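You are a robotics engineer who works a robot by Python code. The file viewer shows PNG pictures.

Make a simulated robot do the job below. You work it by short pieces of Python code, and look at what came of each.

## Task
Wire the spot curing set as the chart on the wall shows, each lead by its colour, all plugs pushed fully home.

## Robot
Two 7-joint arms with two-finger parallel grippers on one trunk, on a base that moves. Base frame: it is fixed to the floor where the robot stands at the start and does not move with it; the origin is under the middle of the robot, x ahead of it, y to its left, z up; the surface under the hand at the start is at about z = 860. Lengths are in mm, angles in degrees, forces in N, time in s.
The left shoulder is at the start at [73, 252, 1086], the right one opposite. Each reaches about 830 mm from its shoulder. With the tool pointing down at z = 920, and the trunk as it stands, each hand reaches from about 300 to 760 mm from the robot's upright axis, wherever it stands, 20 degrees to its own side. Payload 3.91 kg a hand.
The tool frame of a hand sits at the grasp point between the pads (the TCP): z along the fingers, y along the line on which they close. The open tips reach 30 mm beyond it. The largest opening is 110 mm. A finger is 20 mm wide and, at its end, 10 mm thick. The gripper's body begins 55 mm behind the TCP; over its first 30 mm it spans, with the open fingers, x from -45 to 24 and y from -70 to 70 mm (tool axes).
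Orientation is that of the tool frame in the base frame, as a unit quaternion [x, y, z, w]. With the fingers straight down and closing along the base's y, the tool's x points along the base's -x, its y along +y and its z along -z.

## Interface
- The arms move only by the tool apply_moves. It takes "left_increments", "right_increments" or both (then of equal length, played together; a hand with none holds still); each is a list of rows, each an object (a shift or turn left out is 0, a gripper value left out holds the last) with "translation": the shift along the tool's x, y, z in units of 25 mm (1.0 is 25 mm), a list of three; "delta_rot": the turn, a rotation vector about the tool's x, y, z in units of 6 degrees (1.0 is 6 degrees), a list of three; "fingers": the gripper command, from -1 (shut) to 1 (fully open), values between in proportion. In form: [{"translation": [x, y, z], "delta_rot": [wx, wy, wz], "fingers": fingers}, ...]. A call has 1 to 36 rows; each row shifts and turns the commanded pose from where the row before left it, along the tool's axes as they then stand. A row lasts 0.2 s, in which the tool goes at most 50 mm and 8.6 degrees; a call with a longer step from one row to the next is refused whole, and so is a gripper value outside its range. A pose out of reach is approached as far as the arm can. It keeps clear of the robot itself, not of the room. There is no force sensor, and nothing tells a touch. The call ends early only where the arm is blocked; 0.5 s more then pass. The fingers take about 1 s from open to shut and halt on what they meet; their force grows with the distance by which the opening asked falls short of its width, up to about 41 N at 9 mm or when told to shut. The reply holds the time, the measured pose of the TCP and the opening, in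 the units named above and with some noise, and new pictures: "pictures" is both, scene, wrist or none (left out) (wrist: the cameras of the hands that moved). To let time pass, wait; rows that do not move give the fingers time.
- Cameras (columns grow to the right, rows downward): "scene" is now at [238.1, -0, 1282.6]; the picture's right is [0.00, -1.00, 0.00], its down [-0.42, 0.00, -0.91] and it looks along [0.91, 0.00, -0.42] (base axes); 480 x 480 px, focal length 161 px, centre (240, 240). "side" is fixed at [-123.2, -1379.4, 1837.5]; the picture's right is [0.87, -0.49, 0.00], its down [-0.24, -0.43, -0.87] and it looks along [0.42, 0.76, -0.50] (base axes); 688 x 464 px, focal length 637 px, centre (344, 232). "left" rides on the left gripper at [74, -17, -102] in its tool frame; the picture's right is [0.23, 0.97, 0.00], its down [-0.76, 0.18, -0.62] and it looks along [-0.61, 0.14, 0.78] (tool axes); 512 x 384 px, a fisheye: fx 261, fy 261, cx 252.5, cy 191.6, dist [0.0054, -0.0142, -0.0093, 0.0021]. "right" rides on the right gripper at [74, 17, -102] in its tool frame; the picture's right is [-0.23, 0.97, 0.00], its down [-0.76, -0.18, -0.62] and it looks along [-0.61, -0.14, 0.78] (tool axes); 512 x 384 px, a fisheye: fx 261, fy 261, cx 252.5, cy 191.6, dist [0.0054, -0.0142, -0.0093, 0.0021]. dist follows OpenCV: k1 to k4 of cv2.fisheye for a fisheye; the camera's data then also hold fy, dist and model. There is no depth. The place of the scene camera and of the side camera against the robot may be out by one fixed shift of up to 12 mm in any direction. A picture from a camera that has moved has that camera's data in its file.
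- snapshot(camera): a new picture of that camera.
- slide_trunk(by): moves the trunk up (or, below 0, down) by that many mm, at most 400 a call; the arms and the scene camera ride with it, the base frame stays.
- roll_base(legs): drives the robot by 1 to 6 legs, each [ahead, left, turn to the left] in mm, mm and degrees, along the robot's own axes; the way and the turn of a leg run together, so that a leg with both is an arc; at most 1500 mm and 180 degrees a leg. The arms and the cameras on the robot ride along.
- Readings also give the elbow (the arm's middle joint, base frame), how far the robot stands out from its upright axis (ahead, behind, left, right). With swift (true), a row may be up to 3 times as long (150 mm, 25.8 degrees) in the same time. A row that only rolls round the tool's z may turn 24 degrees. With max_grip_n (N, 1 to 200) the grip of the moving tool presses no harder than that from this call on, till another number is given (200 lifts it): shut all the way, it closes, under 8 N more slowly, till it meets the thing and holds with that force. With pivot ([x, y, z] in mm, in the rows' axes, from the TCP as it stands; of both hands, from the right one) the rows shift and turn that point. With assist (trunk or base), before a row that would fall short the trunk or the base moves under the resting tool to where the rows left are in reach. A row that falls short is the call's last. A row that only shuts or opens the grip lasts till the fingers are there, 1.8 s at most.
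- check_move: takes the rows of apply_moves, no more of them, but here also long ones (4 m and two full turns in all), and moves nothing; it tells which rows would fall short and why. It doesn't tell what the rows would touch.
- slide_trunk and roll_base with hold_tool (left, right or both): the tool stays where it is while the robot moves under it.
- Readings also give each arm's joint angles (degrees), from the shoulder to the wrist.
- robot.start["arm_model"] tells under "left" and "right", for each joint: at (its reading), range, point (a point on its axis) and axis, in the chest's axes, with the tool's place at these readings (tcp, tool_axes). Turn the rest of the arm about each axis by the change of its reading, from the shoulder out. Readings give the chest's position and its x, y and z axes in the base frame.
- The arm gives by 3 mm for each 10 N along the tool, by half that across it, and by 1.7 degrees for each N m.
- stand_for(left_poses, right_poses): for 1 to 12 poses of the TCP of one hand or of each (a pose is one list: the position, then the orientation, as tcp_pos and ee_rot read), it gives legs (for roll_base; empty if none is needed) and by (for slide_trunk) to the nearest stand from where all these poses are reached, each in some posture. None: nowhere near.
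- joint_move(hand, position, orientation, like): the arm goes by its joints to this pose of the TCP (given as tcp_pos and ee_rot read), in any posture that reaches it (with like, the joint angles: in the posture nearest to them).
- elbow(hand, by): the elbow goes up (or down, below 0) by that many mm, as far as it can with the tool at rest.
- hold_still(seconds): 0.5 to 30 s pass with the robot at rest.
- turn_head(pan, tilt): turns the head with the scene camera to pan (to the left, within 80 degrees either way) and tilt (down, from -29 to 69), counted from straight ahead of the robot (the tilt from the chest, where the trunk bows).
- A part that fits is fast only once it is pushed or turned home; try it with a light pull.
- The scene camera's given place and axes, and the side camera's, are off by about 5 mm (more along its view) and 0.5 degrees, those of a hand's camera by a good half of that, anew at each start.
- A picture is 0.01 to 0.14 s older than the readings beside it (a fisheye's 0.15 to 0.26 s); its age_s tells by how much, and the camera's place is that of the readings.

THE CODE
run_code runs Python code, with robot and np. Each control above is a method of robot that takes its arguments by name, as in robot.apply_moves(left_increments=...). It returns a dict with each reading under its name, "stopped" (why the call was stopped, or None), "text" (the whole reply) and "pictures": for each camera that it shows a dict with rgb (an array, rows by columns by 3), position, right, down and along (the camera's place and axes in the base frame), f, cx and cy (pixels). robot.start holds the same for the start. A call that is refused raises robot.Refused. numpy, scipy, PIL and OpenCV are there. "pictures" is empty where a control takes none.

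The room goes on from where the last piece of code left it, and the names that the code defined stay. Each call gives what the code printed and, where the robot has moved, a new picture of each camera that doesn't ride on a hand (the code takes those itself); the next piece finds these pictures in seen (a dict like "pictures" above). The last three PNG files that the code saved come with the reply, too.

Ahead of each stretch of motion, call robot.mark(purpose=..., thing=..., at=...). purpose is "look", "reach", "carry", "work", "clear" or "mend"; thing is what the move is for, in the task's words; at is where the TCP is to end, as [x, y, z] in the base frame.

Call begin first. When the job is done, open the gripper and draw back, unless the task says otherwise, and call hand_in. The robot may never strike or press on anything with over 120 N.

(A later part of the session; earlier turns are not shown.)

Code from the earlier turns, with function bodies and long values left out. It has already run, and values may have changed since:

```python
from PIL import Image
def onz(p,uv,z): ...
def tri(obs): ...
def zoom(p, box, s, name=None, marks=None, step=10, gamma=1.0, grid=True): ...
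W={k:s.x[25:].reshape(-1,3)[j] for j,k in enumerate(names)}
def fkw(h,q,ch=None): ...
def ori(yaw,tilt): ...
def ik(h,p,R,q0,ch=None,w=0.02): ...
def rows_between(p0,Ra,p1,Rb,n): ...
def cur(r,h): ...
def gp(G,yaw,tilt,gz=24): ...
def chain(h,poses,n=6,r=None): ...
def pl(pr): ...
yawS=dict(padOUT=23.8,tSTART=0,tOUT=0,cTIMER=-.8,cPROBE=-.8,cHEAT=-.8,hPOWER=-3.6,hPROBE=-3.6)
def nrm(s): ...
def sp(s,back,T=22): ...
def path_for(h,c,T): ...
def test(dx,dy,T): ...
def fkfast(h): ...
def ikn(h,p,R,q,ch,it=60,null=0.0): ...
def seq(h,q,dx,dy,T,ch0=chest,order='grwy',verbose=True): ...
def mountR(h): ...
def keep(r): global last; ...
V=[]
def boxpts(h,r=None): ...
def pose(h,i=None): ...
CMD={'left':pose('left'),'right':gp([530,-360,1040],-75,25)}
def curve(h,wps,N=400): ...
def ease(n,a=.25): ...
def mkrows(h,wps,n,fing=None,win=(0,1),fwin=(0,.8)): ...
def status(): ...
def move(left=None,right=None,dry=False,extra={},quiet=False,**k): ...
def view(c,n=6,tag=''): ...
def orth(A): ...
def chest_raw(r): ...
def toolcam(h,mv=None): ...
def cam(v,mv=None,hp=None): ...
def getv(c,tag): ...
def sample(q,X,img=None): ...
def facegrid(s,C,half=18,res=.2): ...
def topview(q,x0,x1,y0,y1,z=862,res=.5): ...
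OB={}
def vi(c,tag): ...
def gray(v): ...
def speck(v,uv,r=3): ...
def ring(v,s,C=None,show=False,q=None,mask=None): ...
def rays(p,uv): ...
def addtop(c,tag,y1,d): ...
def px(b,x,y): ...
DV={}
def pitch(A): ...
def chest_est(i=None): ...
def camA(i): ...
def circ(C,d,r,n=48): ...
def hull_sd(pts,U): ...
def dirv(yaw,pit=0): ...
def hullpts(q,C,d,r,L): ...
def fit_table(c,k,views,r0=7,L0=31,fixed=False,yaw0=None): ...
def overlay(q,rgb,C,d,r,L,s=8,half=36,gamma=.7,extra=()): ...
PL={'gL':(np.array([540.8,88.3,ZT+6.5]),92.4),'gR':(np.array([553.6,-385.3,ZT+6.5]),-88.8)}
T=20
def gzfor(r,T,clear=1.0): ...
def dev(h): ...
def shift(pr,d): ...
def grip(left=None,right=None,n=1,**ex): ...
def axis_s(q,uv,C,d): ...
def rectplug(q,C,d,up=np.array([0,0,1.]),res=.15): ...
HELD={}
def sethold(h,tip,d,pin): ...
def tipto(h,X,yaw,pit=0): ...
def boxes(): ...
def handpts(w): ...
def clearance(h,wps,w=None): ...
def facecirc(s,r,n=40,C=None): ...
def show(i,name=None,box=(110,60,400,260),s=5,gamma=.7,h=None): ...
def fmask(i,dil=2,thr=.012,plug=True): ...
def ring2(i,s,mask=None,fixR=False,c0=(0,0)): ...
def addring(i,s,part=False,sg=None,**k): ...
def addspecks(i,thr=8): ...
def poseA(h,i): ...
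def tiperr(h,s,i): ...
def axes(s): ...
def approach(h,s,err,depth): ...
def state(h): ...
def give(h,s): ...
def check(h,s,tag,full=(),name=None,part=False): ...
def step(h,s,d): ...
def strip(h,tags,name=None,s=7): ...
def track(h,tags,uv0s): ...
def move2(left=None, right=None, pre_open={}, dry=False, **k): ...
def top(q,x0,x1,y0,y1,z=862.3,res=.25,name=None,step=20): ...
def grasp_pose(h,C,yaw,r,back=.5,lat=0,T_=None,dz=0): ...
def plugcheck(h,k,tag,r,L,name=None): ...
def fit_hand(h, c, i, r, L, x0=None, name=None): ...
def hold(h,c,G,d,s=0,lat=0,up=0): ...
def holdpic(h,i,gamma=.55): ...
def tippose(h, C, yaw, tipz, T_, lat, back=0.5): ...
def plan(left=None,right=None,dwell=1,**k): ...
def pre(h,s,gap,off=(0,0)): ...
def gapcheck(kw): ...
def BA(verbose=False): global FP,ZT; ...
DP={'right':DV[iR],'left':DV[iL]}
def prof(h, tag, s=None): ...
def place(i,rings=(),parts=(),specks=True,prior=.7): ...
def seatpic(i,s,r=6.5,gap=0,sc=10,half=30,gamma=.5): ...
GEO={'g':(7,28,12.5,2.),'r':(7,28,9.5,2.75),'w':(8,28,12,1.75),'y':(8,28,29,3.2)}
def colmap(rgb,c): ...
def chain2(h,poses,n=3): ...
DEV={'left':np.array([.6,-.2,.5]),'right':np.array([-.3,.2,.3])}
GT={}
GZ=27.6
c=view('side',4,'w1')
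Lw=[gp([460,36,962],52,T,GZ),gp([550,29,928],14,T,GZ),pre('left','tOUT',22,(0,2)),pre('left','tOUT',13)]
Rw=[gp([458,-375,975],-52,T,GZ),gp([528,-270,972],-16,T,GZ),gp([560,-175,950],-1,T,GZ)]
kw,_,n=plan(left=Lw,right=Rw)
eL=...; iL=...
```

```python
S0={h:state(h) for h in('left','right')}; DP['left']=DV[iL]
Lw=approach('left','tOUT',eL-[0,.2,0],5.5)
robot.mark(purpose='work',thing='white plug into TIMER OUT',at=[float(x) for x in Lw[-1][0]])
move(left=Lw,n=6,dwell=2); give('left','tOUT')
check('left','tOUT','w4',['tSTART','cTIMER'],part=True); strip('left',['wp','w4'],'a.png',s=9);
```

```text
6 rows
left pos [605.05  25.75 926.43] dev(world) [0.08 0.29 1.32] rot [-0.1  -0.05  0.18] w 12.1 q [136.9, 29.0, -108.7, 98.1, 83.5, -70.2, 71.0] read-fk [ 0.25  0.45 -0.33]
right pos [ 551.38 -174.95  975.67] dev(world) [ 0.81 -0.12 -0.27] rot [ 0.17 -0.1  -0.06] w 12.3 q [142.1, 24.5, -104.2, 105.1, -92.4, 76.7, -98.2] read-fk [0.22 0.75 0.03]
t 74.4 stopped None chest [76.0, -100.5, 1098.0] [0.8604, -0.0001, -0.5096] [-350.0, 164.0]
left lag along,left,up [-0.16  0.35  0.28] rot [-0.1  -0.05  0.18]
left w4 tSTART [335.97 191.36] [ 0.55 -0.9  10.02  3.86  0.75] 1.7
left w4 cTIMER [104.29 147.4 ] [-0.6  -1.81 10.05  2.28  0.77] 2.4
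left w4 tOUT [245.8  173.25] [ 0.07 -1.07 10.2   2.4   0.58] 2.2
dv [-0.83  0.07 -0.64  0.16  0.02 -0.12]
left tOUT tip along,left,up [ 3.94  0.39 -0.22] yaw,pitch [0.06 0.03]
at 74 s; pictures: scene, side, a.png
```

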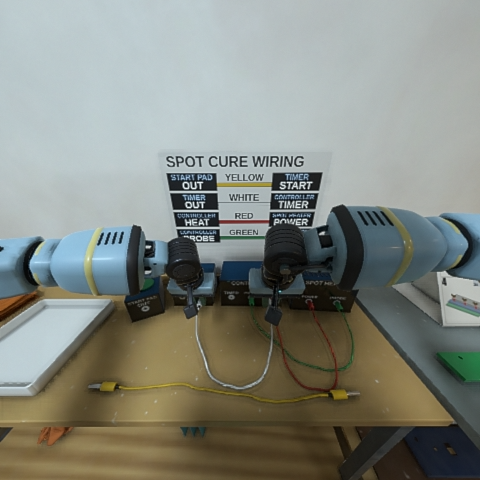

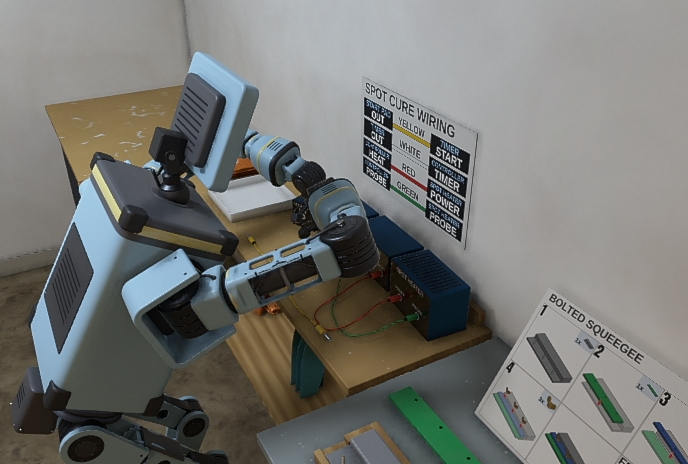

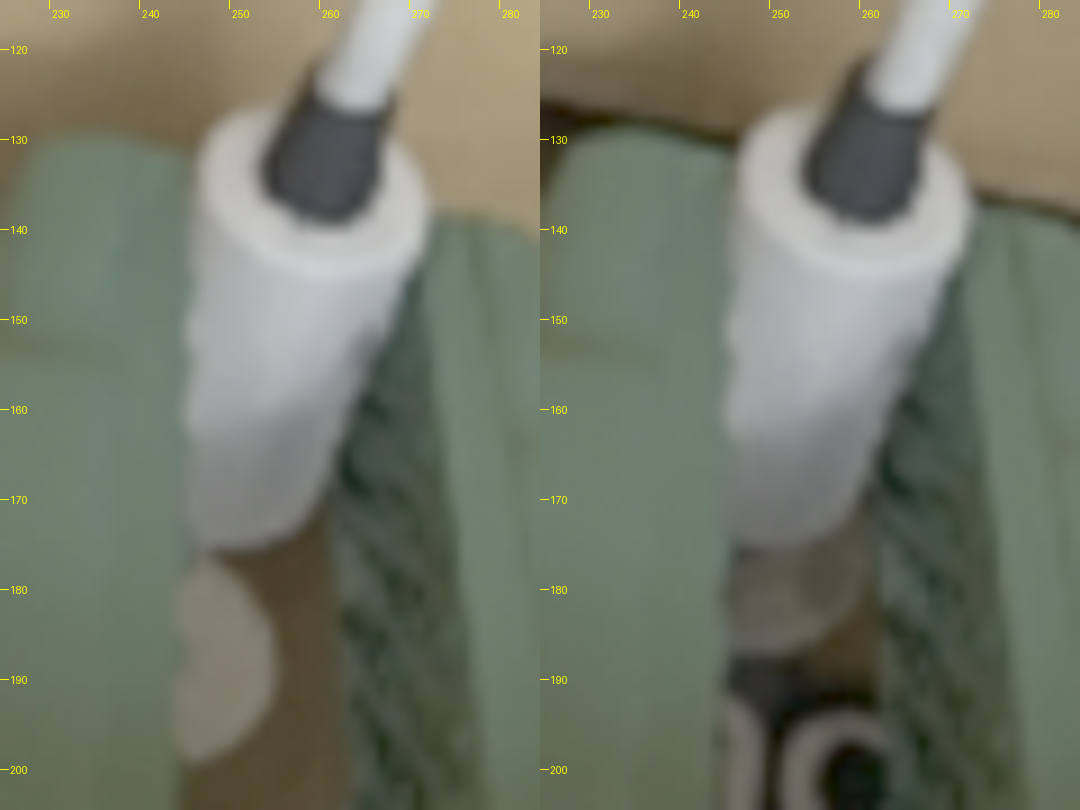

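```python
move(left=step('left','tOUT',[13.5,-.1,0]),n=5,dwell=2); give('left','tOUT')
check('left','tOUT','w6',['tSTART']); strip('left',['r7','w4','w6'],'a.png',s=8)
for t in('r7','w6'): prof('left',t)
j=len(V)-1; addring(j,'cTIMER'); OB.pop((j,'cTIMER'));
```

```text
5 rows
left pos [614.88  24.87 927.77] dev(world) [-3.59 -0.5   2.66] rot [0.01 0.83 0.16] w 12.1 q [137.3, 27.6, -109.5, 94.8, 85.8, -69.7, 68.5] read-fk [-1.18  0.23 -2.77]
right pos [ 551.2  -174.43  977.07] dev(world) [0.64 0.4  1.13] rot [ 0.27 -0.15 -0.04] w 12.3 q [142.2, 24.5, -104.1, 105.1, -92.3, 76.7, -98.2] read-fk [-1.1  -0.07  0.13]
t 75.8 stopped None chest [73.9, -99.8, 1096.3] [0.8605, -0.0001, -0.5095] [-350.0, 164.0]
left lag along,left,up [-3.83 -0.43  1.62] rot [0.01 0.83 0.16]
left w6 tSTART [342.44 184.24] [ 1.52 -2.07 10.1   3.88  0.75] 2.0
dv [-0.86  0.86 -1.31  0.03  0.03 -0.01]
left tOUT tip along,left,up [13.33  0.34 -0.1 ] yaw,pitch [ 0.15 -0.85]
left r7 sum [38, 41, 41, 41, 45, 55, 46, 38, 40, 39, 19, 6, 6, 4, 11, 44, 70, 63, 26, 5, 4, 23]
left w6 sum [139, 129, 112, 84, 52, 48, 51, 37, 20, 20, 22, 27, 45, 71, 81, 83, 81, 76, 75, 78, 83, 88]
left w6 cTIMER [102.6  137.75] [-1.05 -0.29 10.12  2.29  0.77] 2.4
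at 76 s; pictures: scene, side, a.png
```

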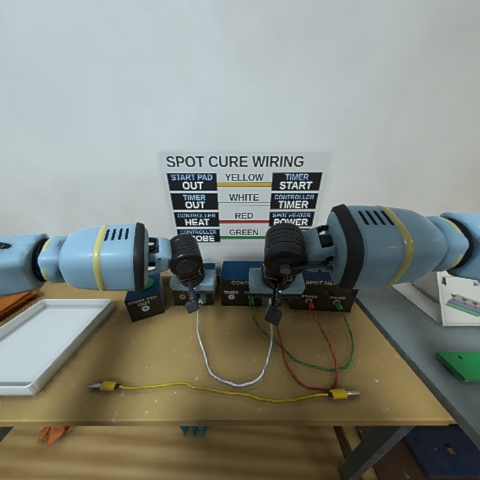

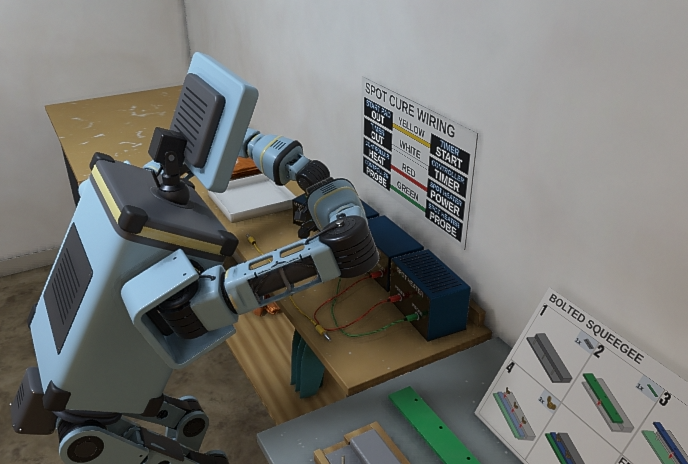

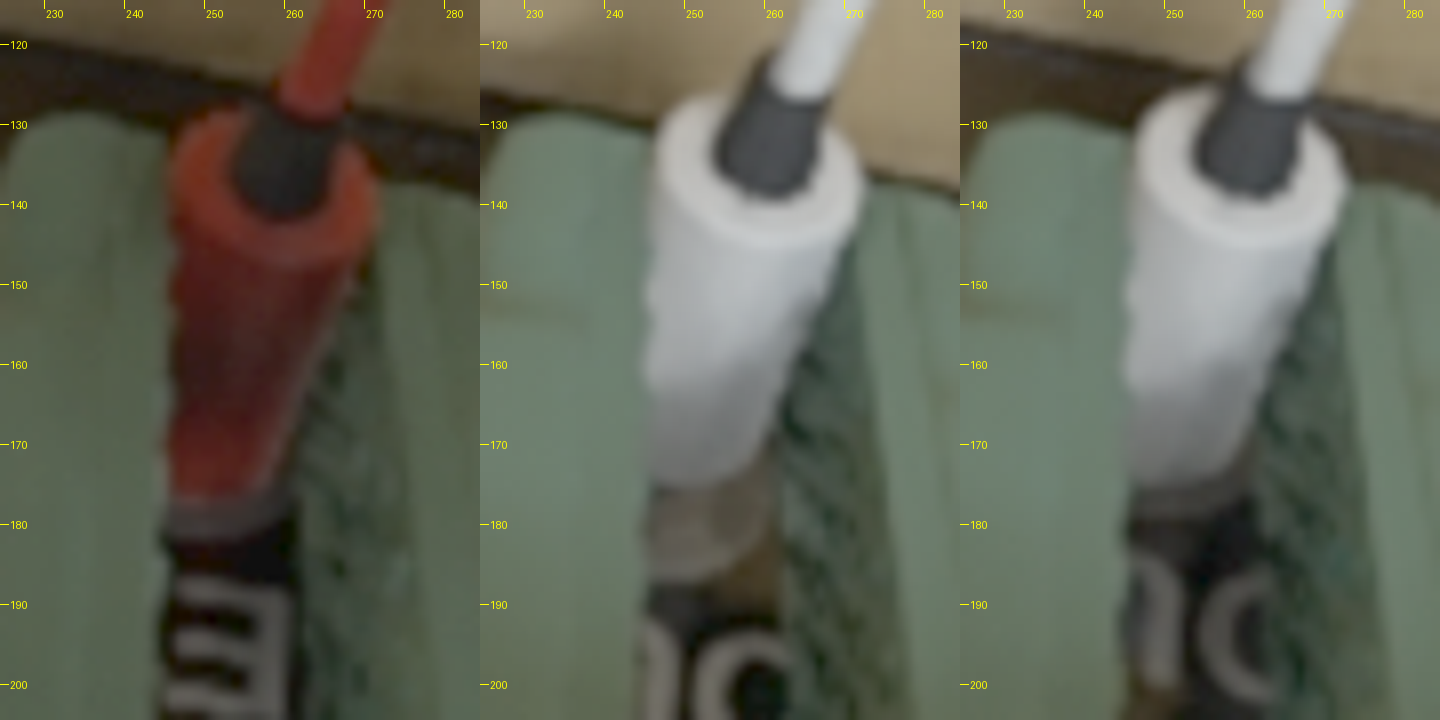

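```python
move(left=step('left','tOUT',[-7.3,0,0]),n=3,dwell=1); give('left','tOUT')
check('left','tOUT','w7',['tSTART']); strip('left',['w6','w7'],'a.png',s=8)
for t in('w6','w7'): prof('left',t)
s0=cam(getv('scene','start')); sd=cam(getv('side','start')); l0=camA(vi('left','start'))
bl=tri([(s0,px((135,250,6),169,153)),(sd,px((240,180,7),522,56)),(l0,px((0,40,6),1817,1150))]); br=tri([(s0,px((135,250,6),328,119)),(sd,px((240,180,7),670,107)),(l0,px((0,40,6),1585,1178))])
print(bl,br,W['pTL'],W['pTR'])
print('timer back',tri([(s0,px((135,250,6),440,61)),(sd,px((240,180,7),820,118))]),'wall',onz(s0,px((135,250,6),100,166),860),'rail',onz(s0,px((135,250,6),370,186),860),onz(s0,px((135,250,6),335,186),860))
print('chart',tri([(s0,px((130,140,4),887,127)),(sd,px((230,60,4),960,378))]))
zoom(getv('side','start'),(280,170,400,260),10,'b.png',gamma=.6);
```

```text
3 rows
left pos [612.57  25.05 925.91] dev(world) [ 1.41 -0.31  0.8 ] rot [-0.15  0.04 -0.06] w 12.1 q [137.4, 28.2, -109.5, 96.2, 84.6, -69.3, 69.5] read-fk [ 0.73  0.25 -1.31]
right pos [ 551.3  -174.6   975.04] dev(world) [ 0.74  0.23 -0.9 ] rot [ 0.29 -0.06 -0.06] w 12.3 q [142.2, 24.5, -104.1, 105.1, -92.3, 76.7, -98.2] read-fk [ 0.2  -0.6  -0.94]
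t 76.7 stopped None chest [76.9, -100.0, 1097.5] [0.8596, -0.0003, -0.5109] [-350.0, 164.0]
left lag along,left,up [ 1.16 -0.25 -0.23] rot [-0.15  0.04 -0.06]
left w7 tSTART [342.48 184.4 ] [ 0.35  0.87 10.21  3.93  0.75] 1.9
dv [ 0.55  0.7   0.32  0.06  0.   -0.04]
left tOUT tip along,left,up [12.81  0.15  0.17] yaw,pitch [-0.1  -0.04]
left w6 sum [139, 129, 112, 84, 52, 48, 51, 37, 20, 20, 22, 27, 45, 71, 81, 83, 81, 76, 75, 78, 83, 88]
left w7 sum [135, 125, 113, 84, 48, 45, 47, 35, 20, 18, 21, 23, 38, 62, 80, 82, 79, 76, 76, 77, 79, 84]
(array([673.2 , 266.23, 941.85]), [array([-0.03, -0.01]), array([ 0.17, -0.23]), array([ 0.  , -0.42])]) (array([705.25, 184.88, 942.97]), [array([-0.19, -0.19]), array([0.06, 0.05]), array([-0.2 , -0.32])]) [573.98 223.61 942.82] [608.62 144.61 942.42]
timer back (array([746.14, 122.86, 956.05]), [array([0.05, 0.24]), array([ 0.1 , -0.29])]) wall [766.15 371.49 860.  ] rail [743.89 178.32 860.  ] [744.01 201.95 860.  ]
chart (array([ 766.33, -345.29, 1264.05]), [array([-0.01, -0.04]), array([-0.  ,  0.05])])
at 77 s; pictures: scene, side, a.png, b.png
```

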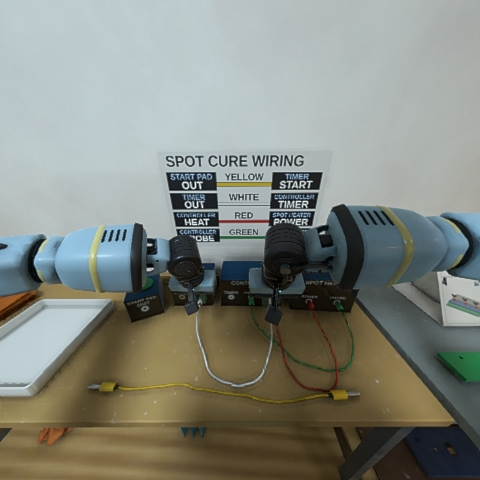

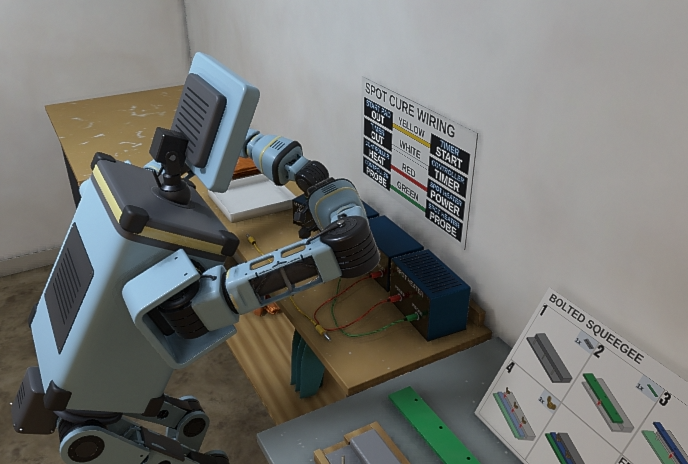

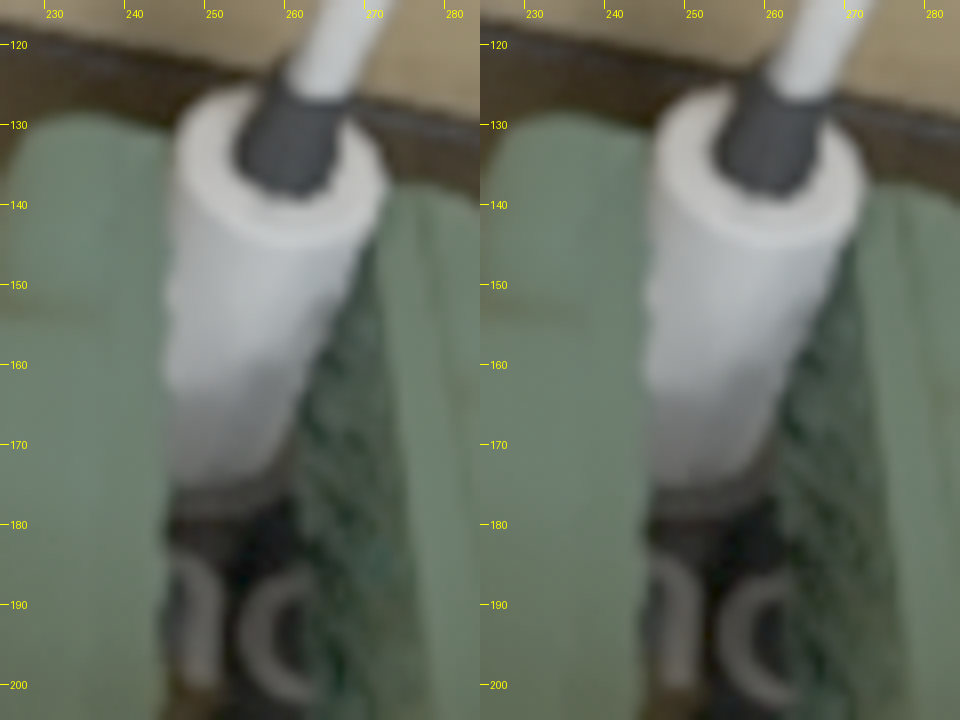

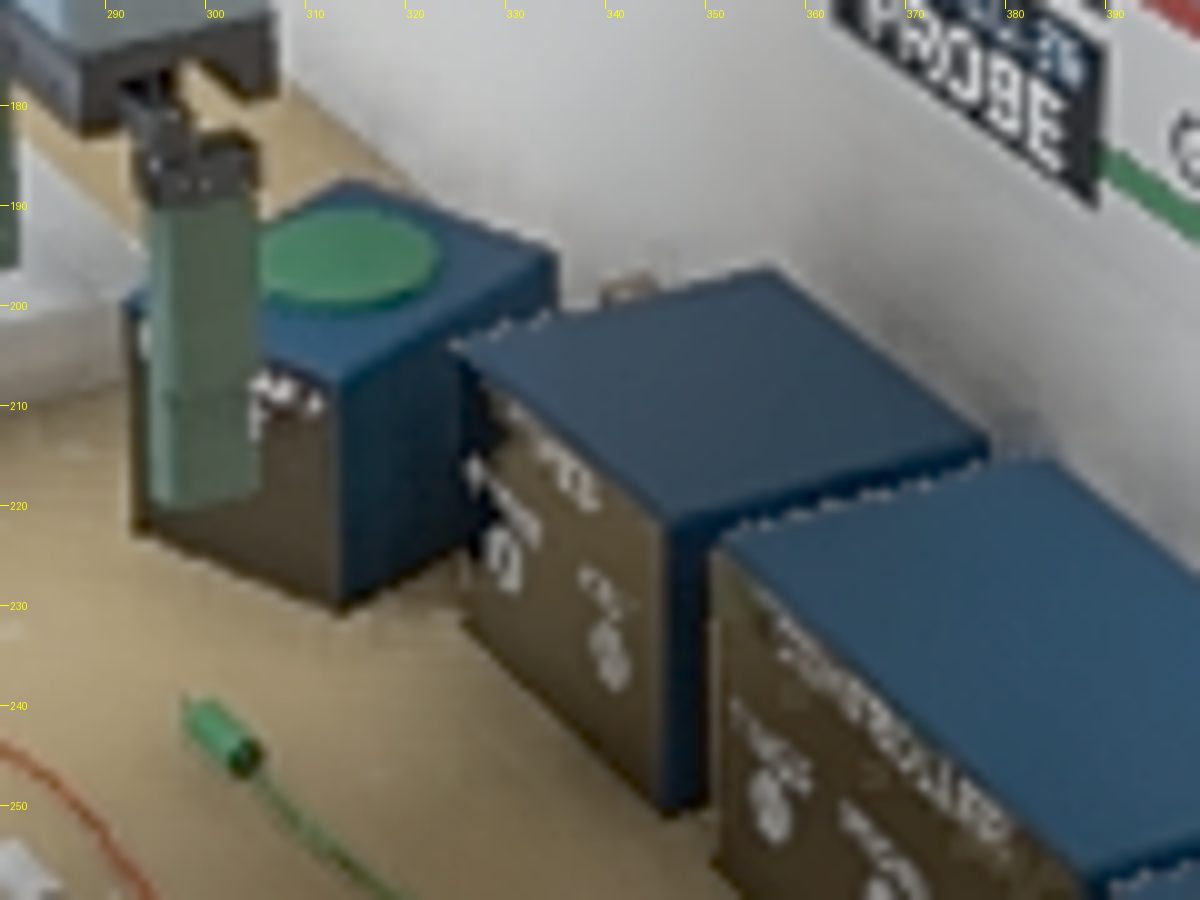

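```python
def boxes():
    return [('p',W['padOUT'],yawS['padOUT'],44,108,88),('t',(W['tSTART']+W['tOUT'])/2,0,65,112,98),('c',W['cPROBE'],-1,100,125,107),('h',(W['hPOWER']+W['hPROBE'])/2,-3.7,94,140,123)]
PL['yL']=(np.array([420,175,867.]),90.5)
hl=gp(PL['yL'][0]+[0,-8,42],90,T,GZ)
Lw=[shift(CMD['left'],[-12,0,28]),gp([535,70,945],30,T,GZ),gp([445,145,928],72,T,GZ),hl]
DEV['right']=np.array([.2,0,0])
Rw=[gp([570,-115,938],-1,T,GZ),pre('right','cTIMER',22,(-3,4)),pre('right','cTIMER',13)]
print(clearance('left',Lw,32),clearance('right',Rw))
kw,_,n=plan(left=Lw,right=Rw,wr=(.25,1)); gapcheck(kw)
t=robot.check_move(**kw)['text']
robot.mark(purpose='clear',thing='white plug in TIMER OUT',at=[float(x) for x in Lw[0][0]])
if 'every row' in t:
    grip(left=32); HELD.pop('left')
    robot.mark(purpose='carry',thing='white plug to CONTROLLER TIMER',at=[float(x) for x in Rw[-1][0]])
    move(left=Lw,right=Rw,wr=(.25,1),dwell=2)
    view('right',8,'wp'); iR=len(V)-1; view('left',8,'yh'); iL=len(V)-1
    place(iR,['tSTART'],['cTIMER','cPROBE']); eR=tiperr('right','cTIMER',iR)
    show(iR,'a.png',box=(60,40,480,260),s=4); show(iL,'b.png',box=(0,0,512,260),s=3)
    Image.fromarray(np.hstack([holdpic('right',iR),seatpic(iR,'tOUT',7,half=40)])).save('c.png')
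else: print(t)
```

```text
(5.3, 't', np.float64(0.0), [-10.0, -10.0, 30.0]) (28.5, 'c', np.float64(1.0), [-10.0, 10.0, 30.0])
[(212, 90), (209, 89), (206, 89), (206, 89), (211, 91), (215, 93), (219, 93), (220, 90), (220, 84), (223, 77), (228, 71), (233, 68), (239, 65), (243, 63), (248, 62), (251, 61), (256, 63), (261, 66), (264, 67), (264, 67)]
left pos [611.49  24.87 925.9 ] dev(world) [ 0.32 -0.5   0.79] rot [-0.28 -0.   -0.01] w 32.1 q [137.4, 28.3, -109.5, 96.5, 84.5, -69.2, 69.8] read-fk [ 0.61  0.63 -0.1 ]
right pos [ 551.33 -174.44  975.3 ] dev(world) [ 0.76  0.39 -0.64] rot [ 0.29 -0.07 -0.04] w 12.3 q [142.2, 24.5, -104.1, 105.1, -92.3, 76.7, -98.2] read-fk [-0.23 -0.56 -1.  ]
t 77.3 stopped None chest [76.5, -100.1, 1097.5] [0.8597, 0.0, -0.5107] [-350.0, 164.0]
19 rows
left pos [420.97 156.71 935.36] dev(world) [ 0.97 -0.86  0.43] rot [-0.31 -0.3  -0.04] w 32.1 q [149.5, 46.1, -117.5, 128.3, 97.1, -92.6, 166.3] read-fk [-0.07  0.89 -0.06]
right pos [586.52 -70.42 925.28] dev(world) [-0.13 -1.59 -0.23] rot [0.25 0.09 0.03] w 12.3 q [135.0, 5.4, -105.6, 84.6, -94.3, 73.6, -98.3] read-fk [-0.12  0.52 -0.78]
t 81.7 stopped None chest [76.5, -100.1, 1097.9] [0.86, 0.0, -0.5103] [-350.0, 164.0]
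right wp tSTART [461.49 154.6 ] [ 0.71  0.29 10.42  3.71  1.04] 2.8
right wp cTIMER [265.64 191.79] [-0.11  0.38 10.2   2.4   1.13] 0.8
right wp cPROBE [180.5 207.4] [-0.59  0.15 10.2   2.6   0.84] 2.0
right wp ['s20']
dv [-0.73 -0.06  0.74  0.    0.    0.01] res ['tSTART', 'cTIMER', 'cPROBE', 's20'] [ 0.3 -0.   0.1  0.3 -0.5 -0.4 -0.   0.3]
right cTIMER tip along,left,up [-14.06  -1.53   0.45] yaw,pitch [ 0.04 -0.1 ]
at 82 s; pictures: scene, side, a.png, b.png, c.png
```

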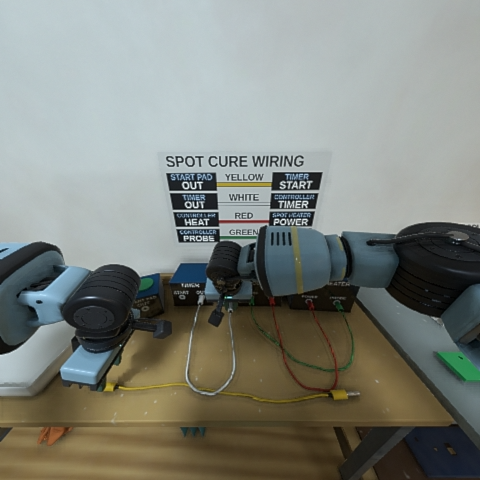

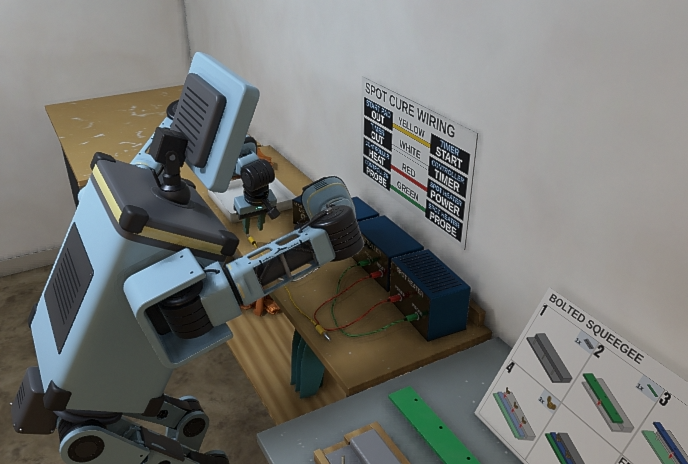

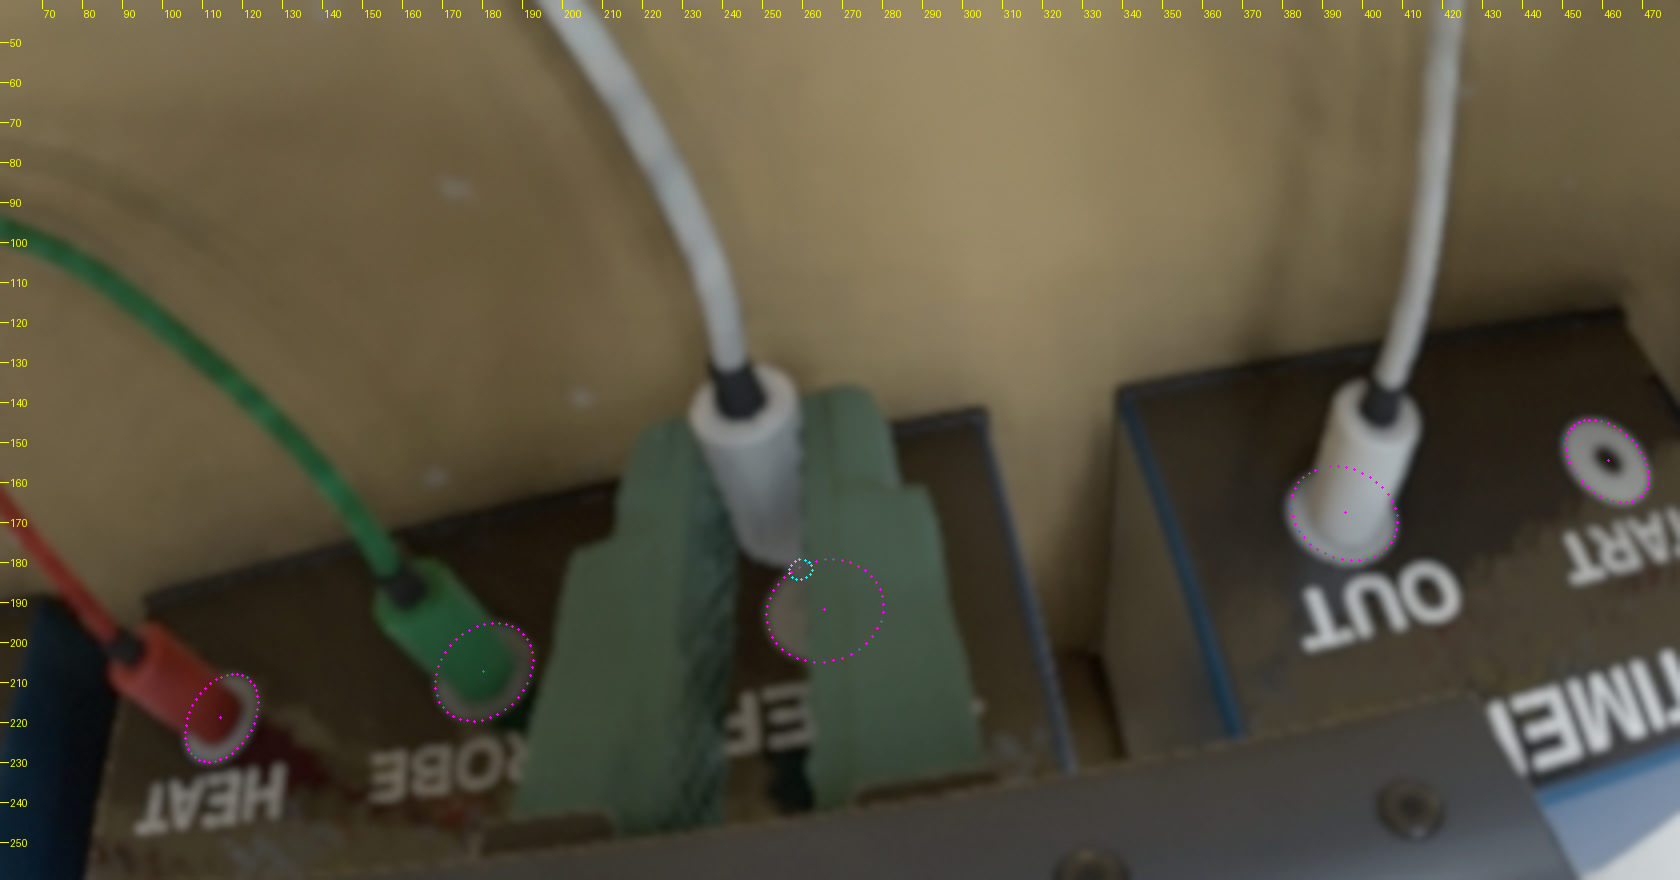

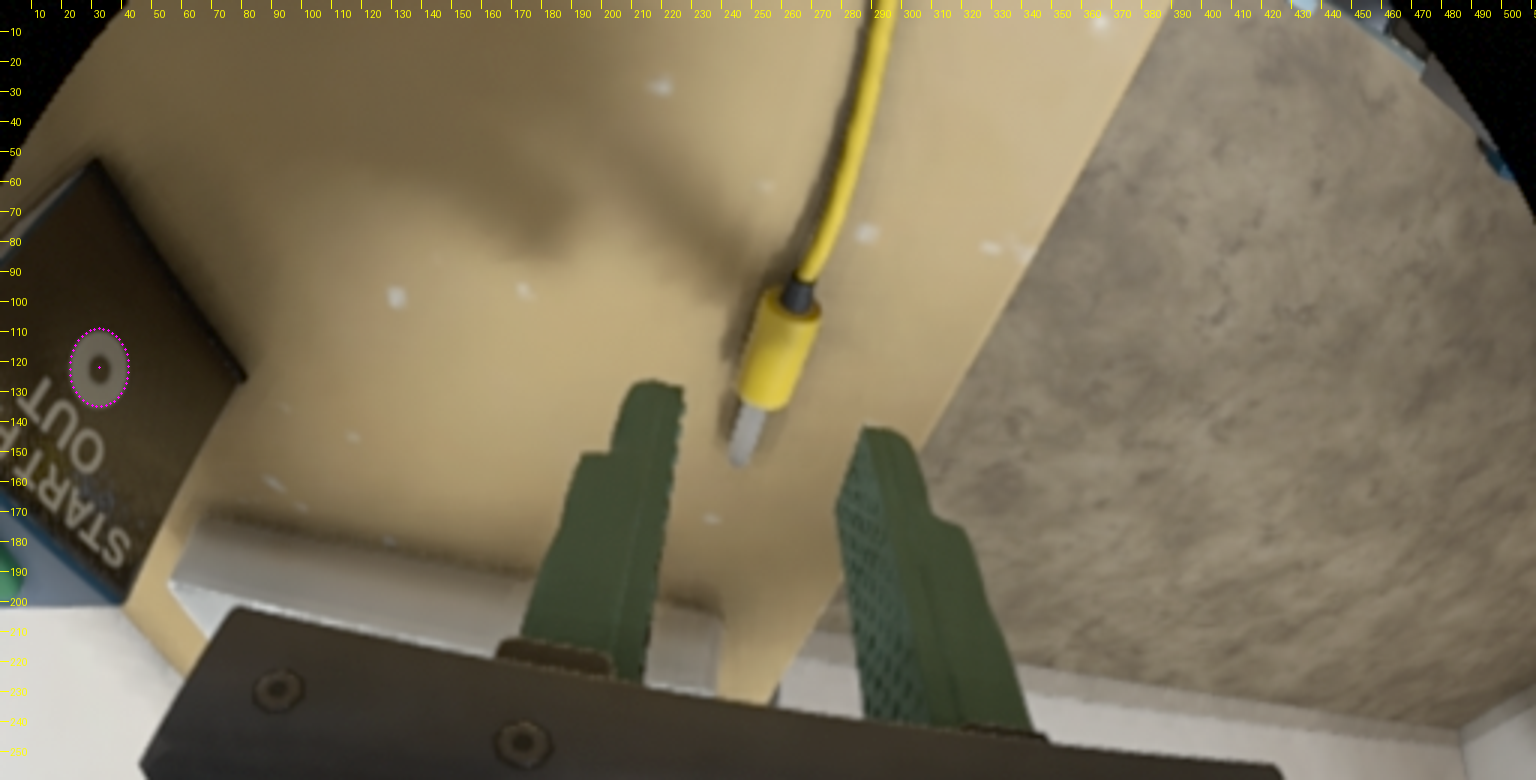

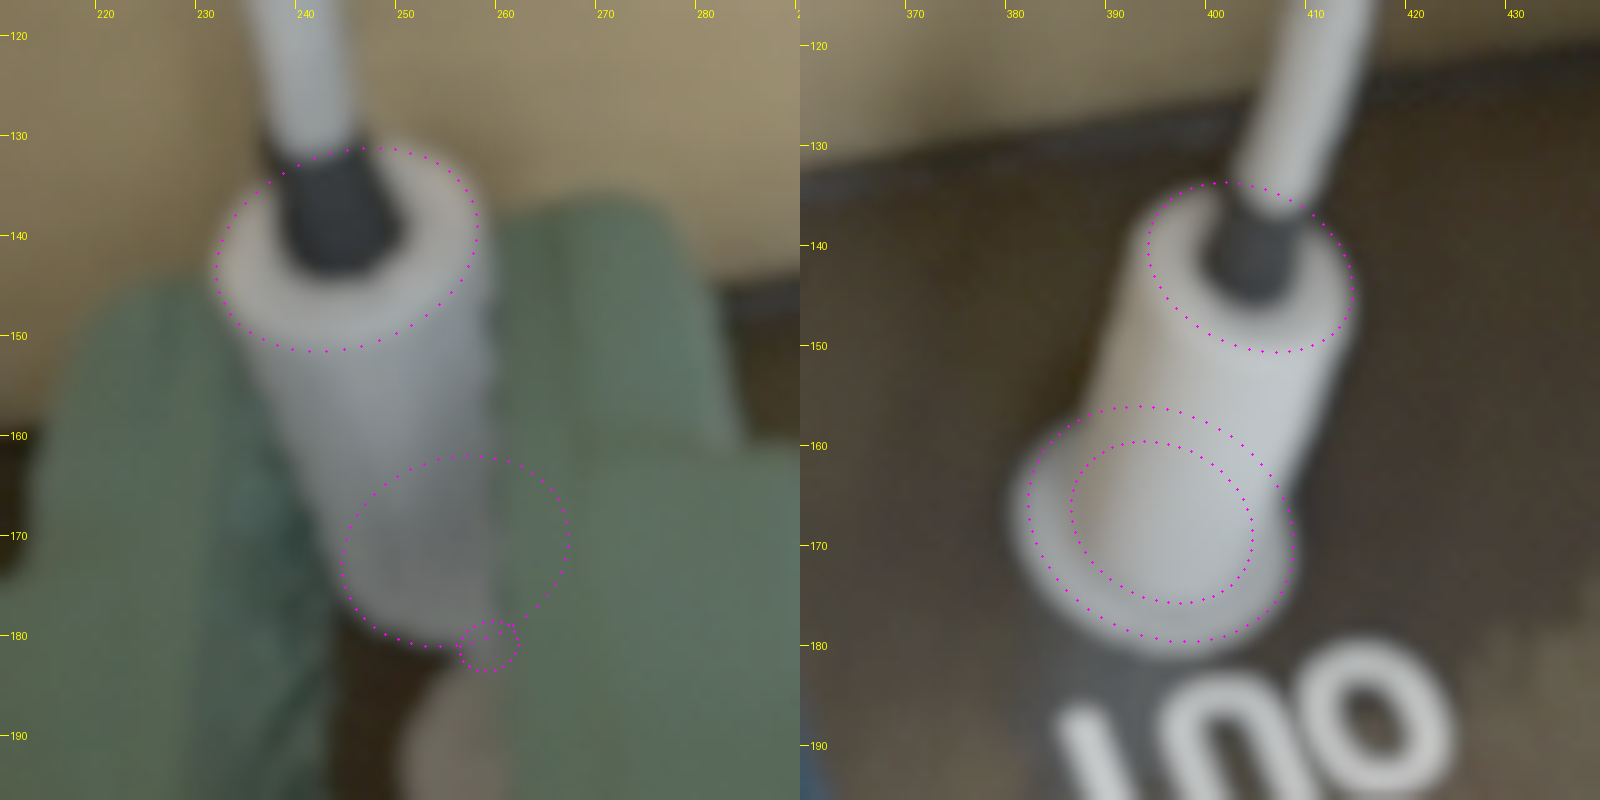

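```python
S0={h:state(h) for h in('left','right')}; DP['right']=DV[iR]
Rw=approach('right','cTIMER',np.array([eR[0],-.8,.4]),5)
robot.mark(purpose='work',thing='white plug into CONTROLLER TIMER',at=[float(x) for x in Rw[-1][0]])
move(right=Rw,n=6,dwell=2); give('right','cTIMER')
check('right','cTIMER','w4',['tSTART'],part=True); strip('right',['wp','w4'],'a.png',s=9);
```

```text
6 rows
left pos [420.97 156.71 935.77] dev(world) [ 0.97 -0.85  0.84] rot [-0.31 -0.32 -0.04] w 32.1 q [149.5, 46.1, -117.5, 128.3, 97.1, -92.6, 166.3] read-fk [-0.27  0.79 -0.27]
right pos [605.   -69.09 925.44] dev(world) [-0.72 -0.73  0.33] rot [ 0.17  0.16 -0.06] w 12.3 q [134.0, 4.1, -105.4, 79.5, -93.8, 73.5, -102.0] read-fk [-0.1  -0.41  0.46]
t 83.5 stopped None chest [76.4, -101.1, 1097.1] [0.8602, 0.0, -0.51] [-350.0, 164.0]
right lag along,left,up [-0.61  0.85  0.56] rot [ 0.17  0.16 -0.06]
right w4 tSTART [467.94 140.02] [ 2.04  0.05 10.33  3.68  1.05] 2.9
right w4 cTIMER [258.22 177.78] [-0.11  0.04 10.2   2.4   1.05] 0.9
dv [-1.51  0.21  1.12  0.03  0.    0.05]
right cTIMER tip along,left,up [3.57 0.32 0.95] yaw,pitch [-0.01 -0.16]
at 84 s; pictures: scene, side, a.png
```

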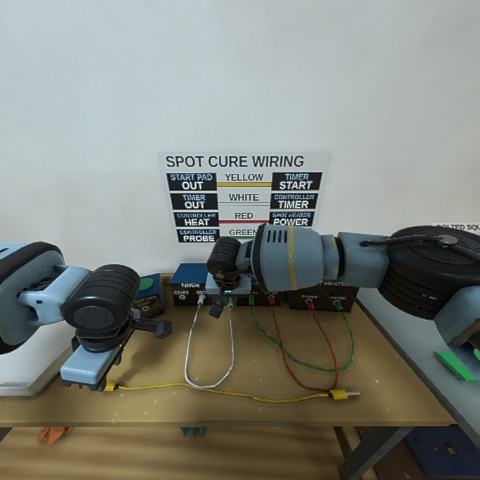

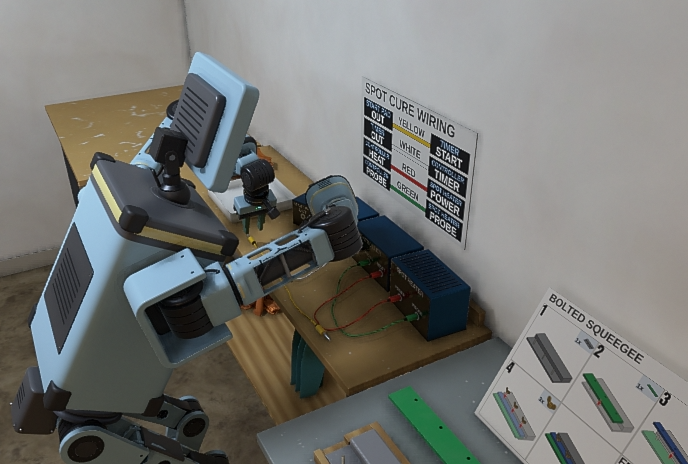

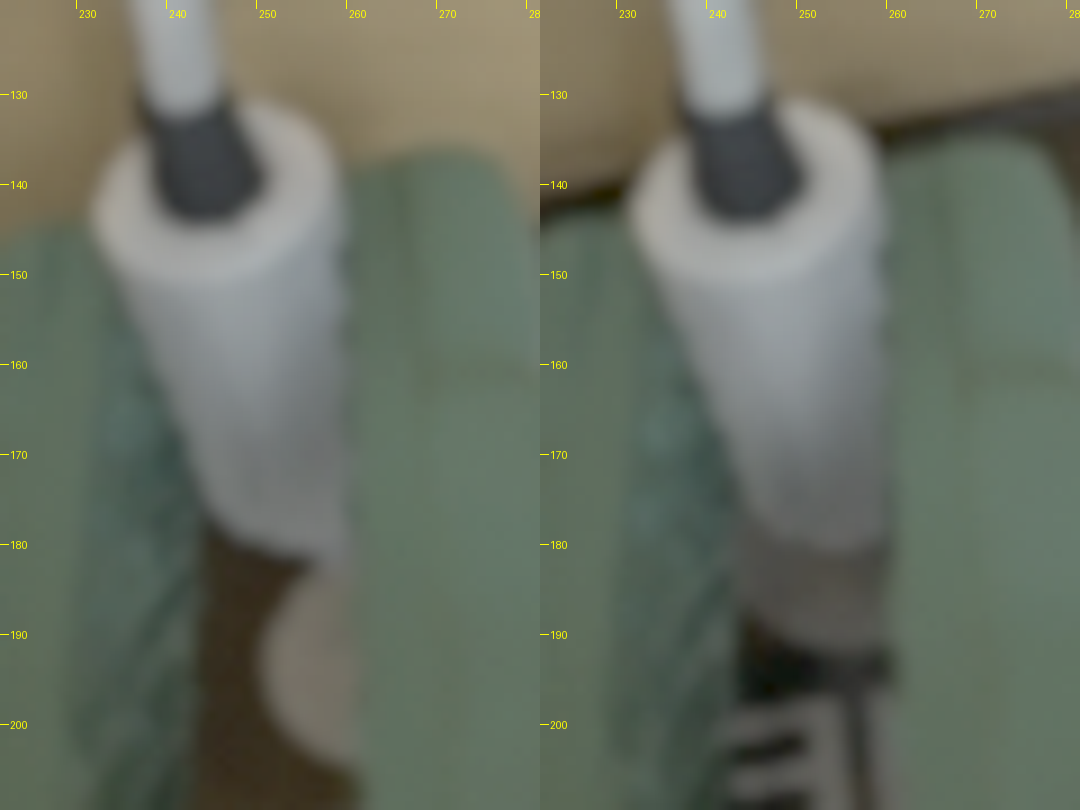

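```python
move(right=step('right','cTIMER',[13.8,0,-.3]),n=5,dwell=2); give('right','cTIMER')
check('right','cTIMER','w6',['tSTART']); strip('right',['r9','w4','w6'],'a.png',s=8)
for t in('r9','w6'): prof('right',t)
```

```text
5 rows
left pos [420.93 156.75 937.19] dev(world) [ 0.93 -0.82  2.25] rot [-0.29 -0.4  -0.05] w 32.1 q [149.5, 46.1, -117.5, 128.3, 97.1, -92.6, 166.3] read-fk [-1.13 -0.45 -0.29]
right pos [614.3  -68.42 927.26] dev(world) [-5.22  0.18  2.45] rot [0.09 0.56 0.11] w 12.3 q [133.4, 3.3, -105.1, 76.4, -93.1, 73.7, -104.6] read-fk [-0.3   0.22 -0.76]
t 85.0 stopped None chest [74.2, -100.4, 1097.3] [0.8608, 0.0001, -0.5089] [-350.0, 164.0]
right lag along,left,up [-5.12  1.68  2.68] rot [0.09 0.56 0.11]
right w6 tSTART [472.09 133.12] [ 1.82 -2.21 10.28  3.7   1.04] 3.3
dv [-1.61 -0.16 -0.58 -0.07  0.02  0.06]
right cTIMER tip along,left,up [12.57  0.8   0.81] yaw,pitch [ 0.17 -0.58]
right r9 sum [19, 21, 22, 24, 23, 22, 25, 33, 36, 34, 31, 27, 20, 11, 6, 4, 5, 4, 9, 16, 26, 33]
right w6 sum [106, 102, 99, 96, 94, 90, 83, 79, 70, 57, 49, 45, 35, 22, 17, 20, 24, 30, 37, 42, 41, 41]
at 85 s; pictures: scene, side, a.png
```

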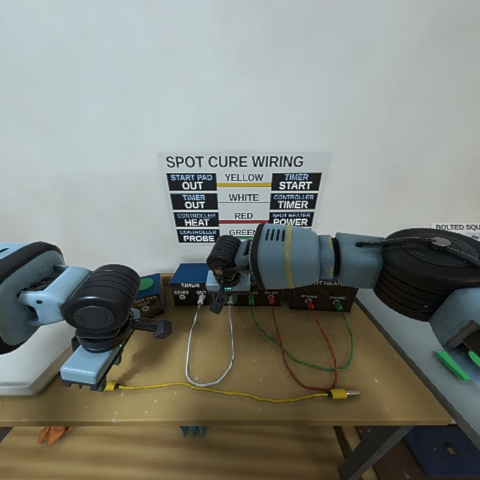

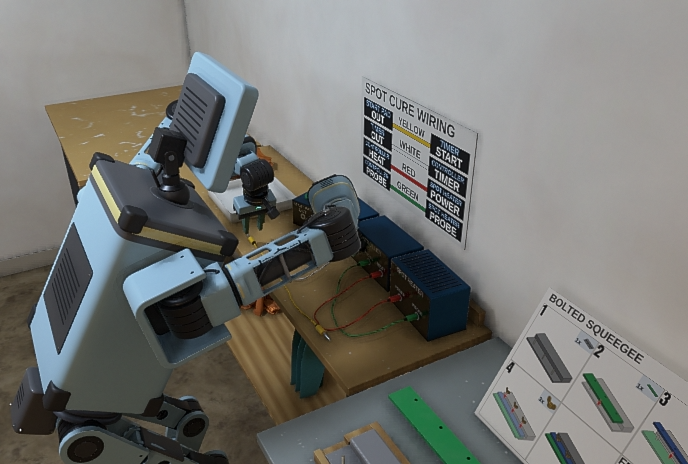

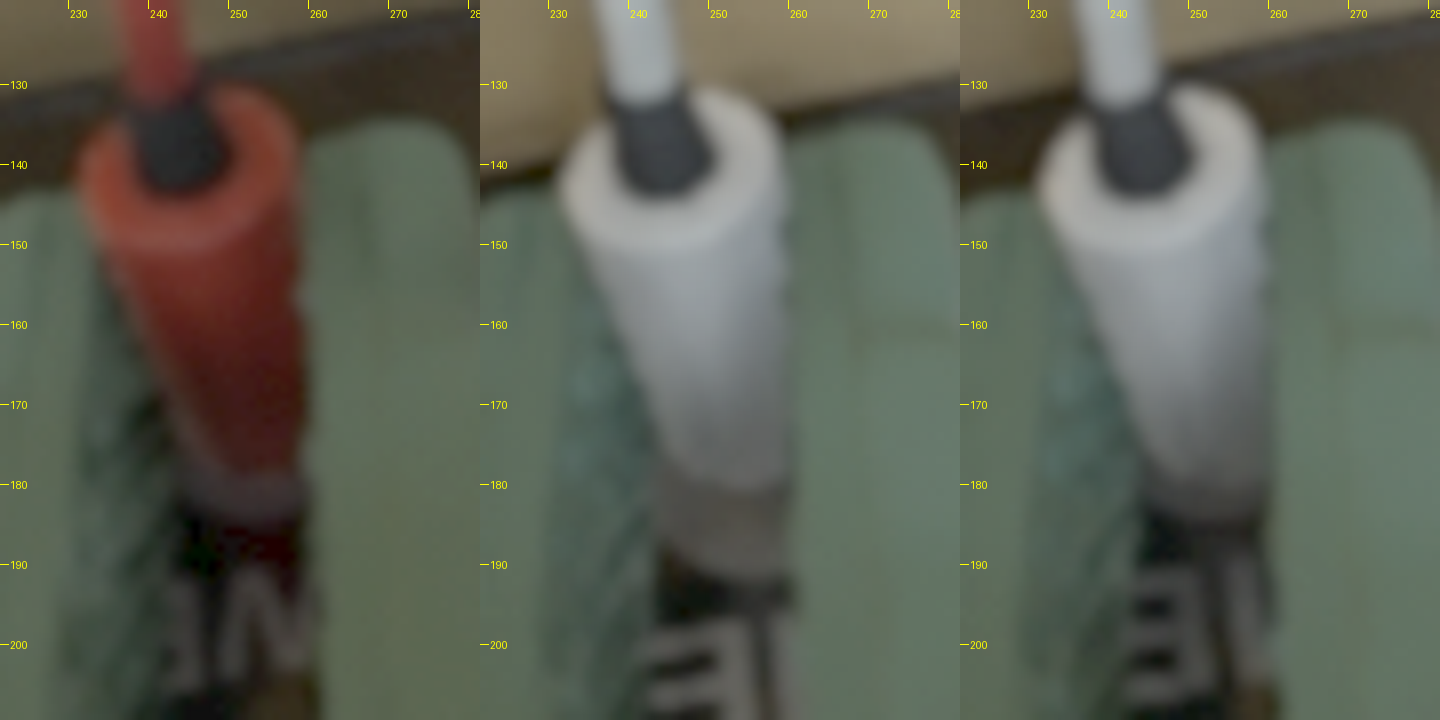

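```python
move(right=step('right','cTIMER',[-8,0,0]),n=3,dwell=1); give('right','cTIMER')
check('right','cTIMER','w7',['tSTART']); strip('right',['w6','w7'],'a.png',s=8)
for t in('w6','w7'): prof('right',t)
c=view('scene',8,'w7'); zoom(c,(170,340,400,430),7,'b.png',gamma=.8)
place(iL,['padOUT'])
W['yL']=PL['yL'][0].copy(); C,yaw,r,L=fit_table('y','yL',[iL],7,28); print(C,yaw,r,L)
Image.fromarray(np.hstack([overlay(camA(iL),V[iL]['rgb'],C,dirv(yaw),7,28,s=7,half=45),np.array(Image.fromarray(rectplug(camA(iL),C,dirv(yaw))).resize((1068,630)))])).save('c.png')
```

```text
3 rows
left pos [420.96 156.74 935.35] dev(world) [ 0.96 -0.82  0.42] rot [-0.31 -0.3  -0.04] w 32.1 q [149.5, 46.1, -117.5, 128.3, 97.1, -92.6, 166.3] read-fk [1.64 0.56 0.75]
right pos [612.43 -68.73 925.77] dev(world) [ 0.91 -0.27  0.96] rot [ 0.19 -0.21  0.09] w 12.3 q [133.7, 3.7, -105.3, 77.8, -94.0, 73.3, -103.3] read-fk [1.17 0.43 0.33]
t 85.9 stopped None chest [75.3, -101.3, 1096.1] [0.86, 0.0001, -0.5103] [-350.0, 164.0]
right lag along,left,up [1.01 1.34 1.19] rot [ 0.19 -0.21  0.09]
right w7 tSTART [472.13 133.08] [ 0.43 -0.18 10.39  3.72  1.06] 3.2
dv [-0.69 -0.32  0.4  -0.02  0.    0.01]
right cTIMER tip along,left,up [11.98  0.35  0.78] yaw,pitch [0.09 0.2 ]
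right w6 sum [106, 102, 99, 96, 94, 90, 83, 79, 70, 57, 49, 45, 35, 22, 17, 20, 24, 30, 37, 42, 41, 41]
right w7 sum [106, 103, 101, 99, 96, 93, 88, 83, 74, 59, 52, 48, 40, 25, 18, 20, 21, 28, 37, 41, 41, 40]
left yh padOUT [ 32.71 122.69] [-0.25 -0.48 10.08  3.86  0.69] 2.4
left yh ['s1', 's2', 's7', 's11']
dv [-0.18 -0.34 -0.17  0.    0.02 -0.02] res ['padOUT', 's1', 's2', 's7', 's11'] [-0.1 -0.5 -0.2  0.4 -0.1 -0.1  0.4  0.4  0.2  0.1]
[418.89 175.08 867.14] 91.23762341582416 7.136519180220006 26.208104696574715
at 86 s; pictures: scene, side, a.png, b.png, c.png
```

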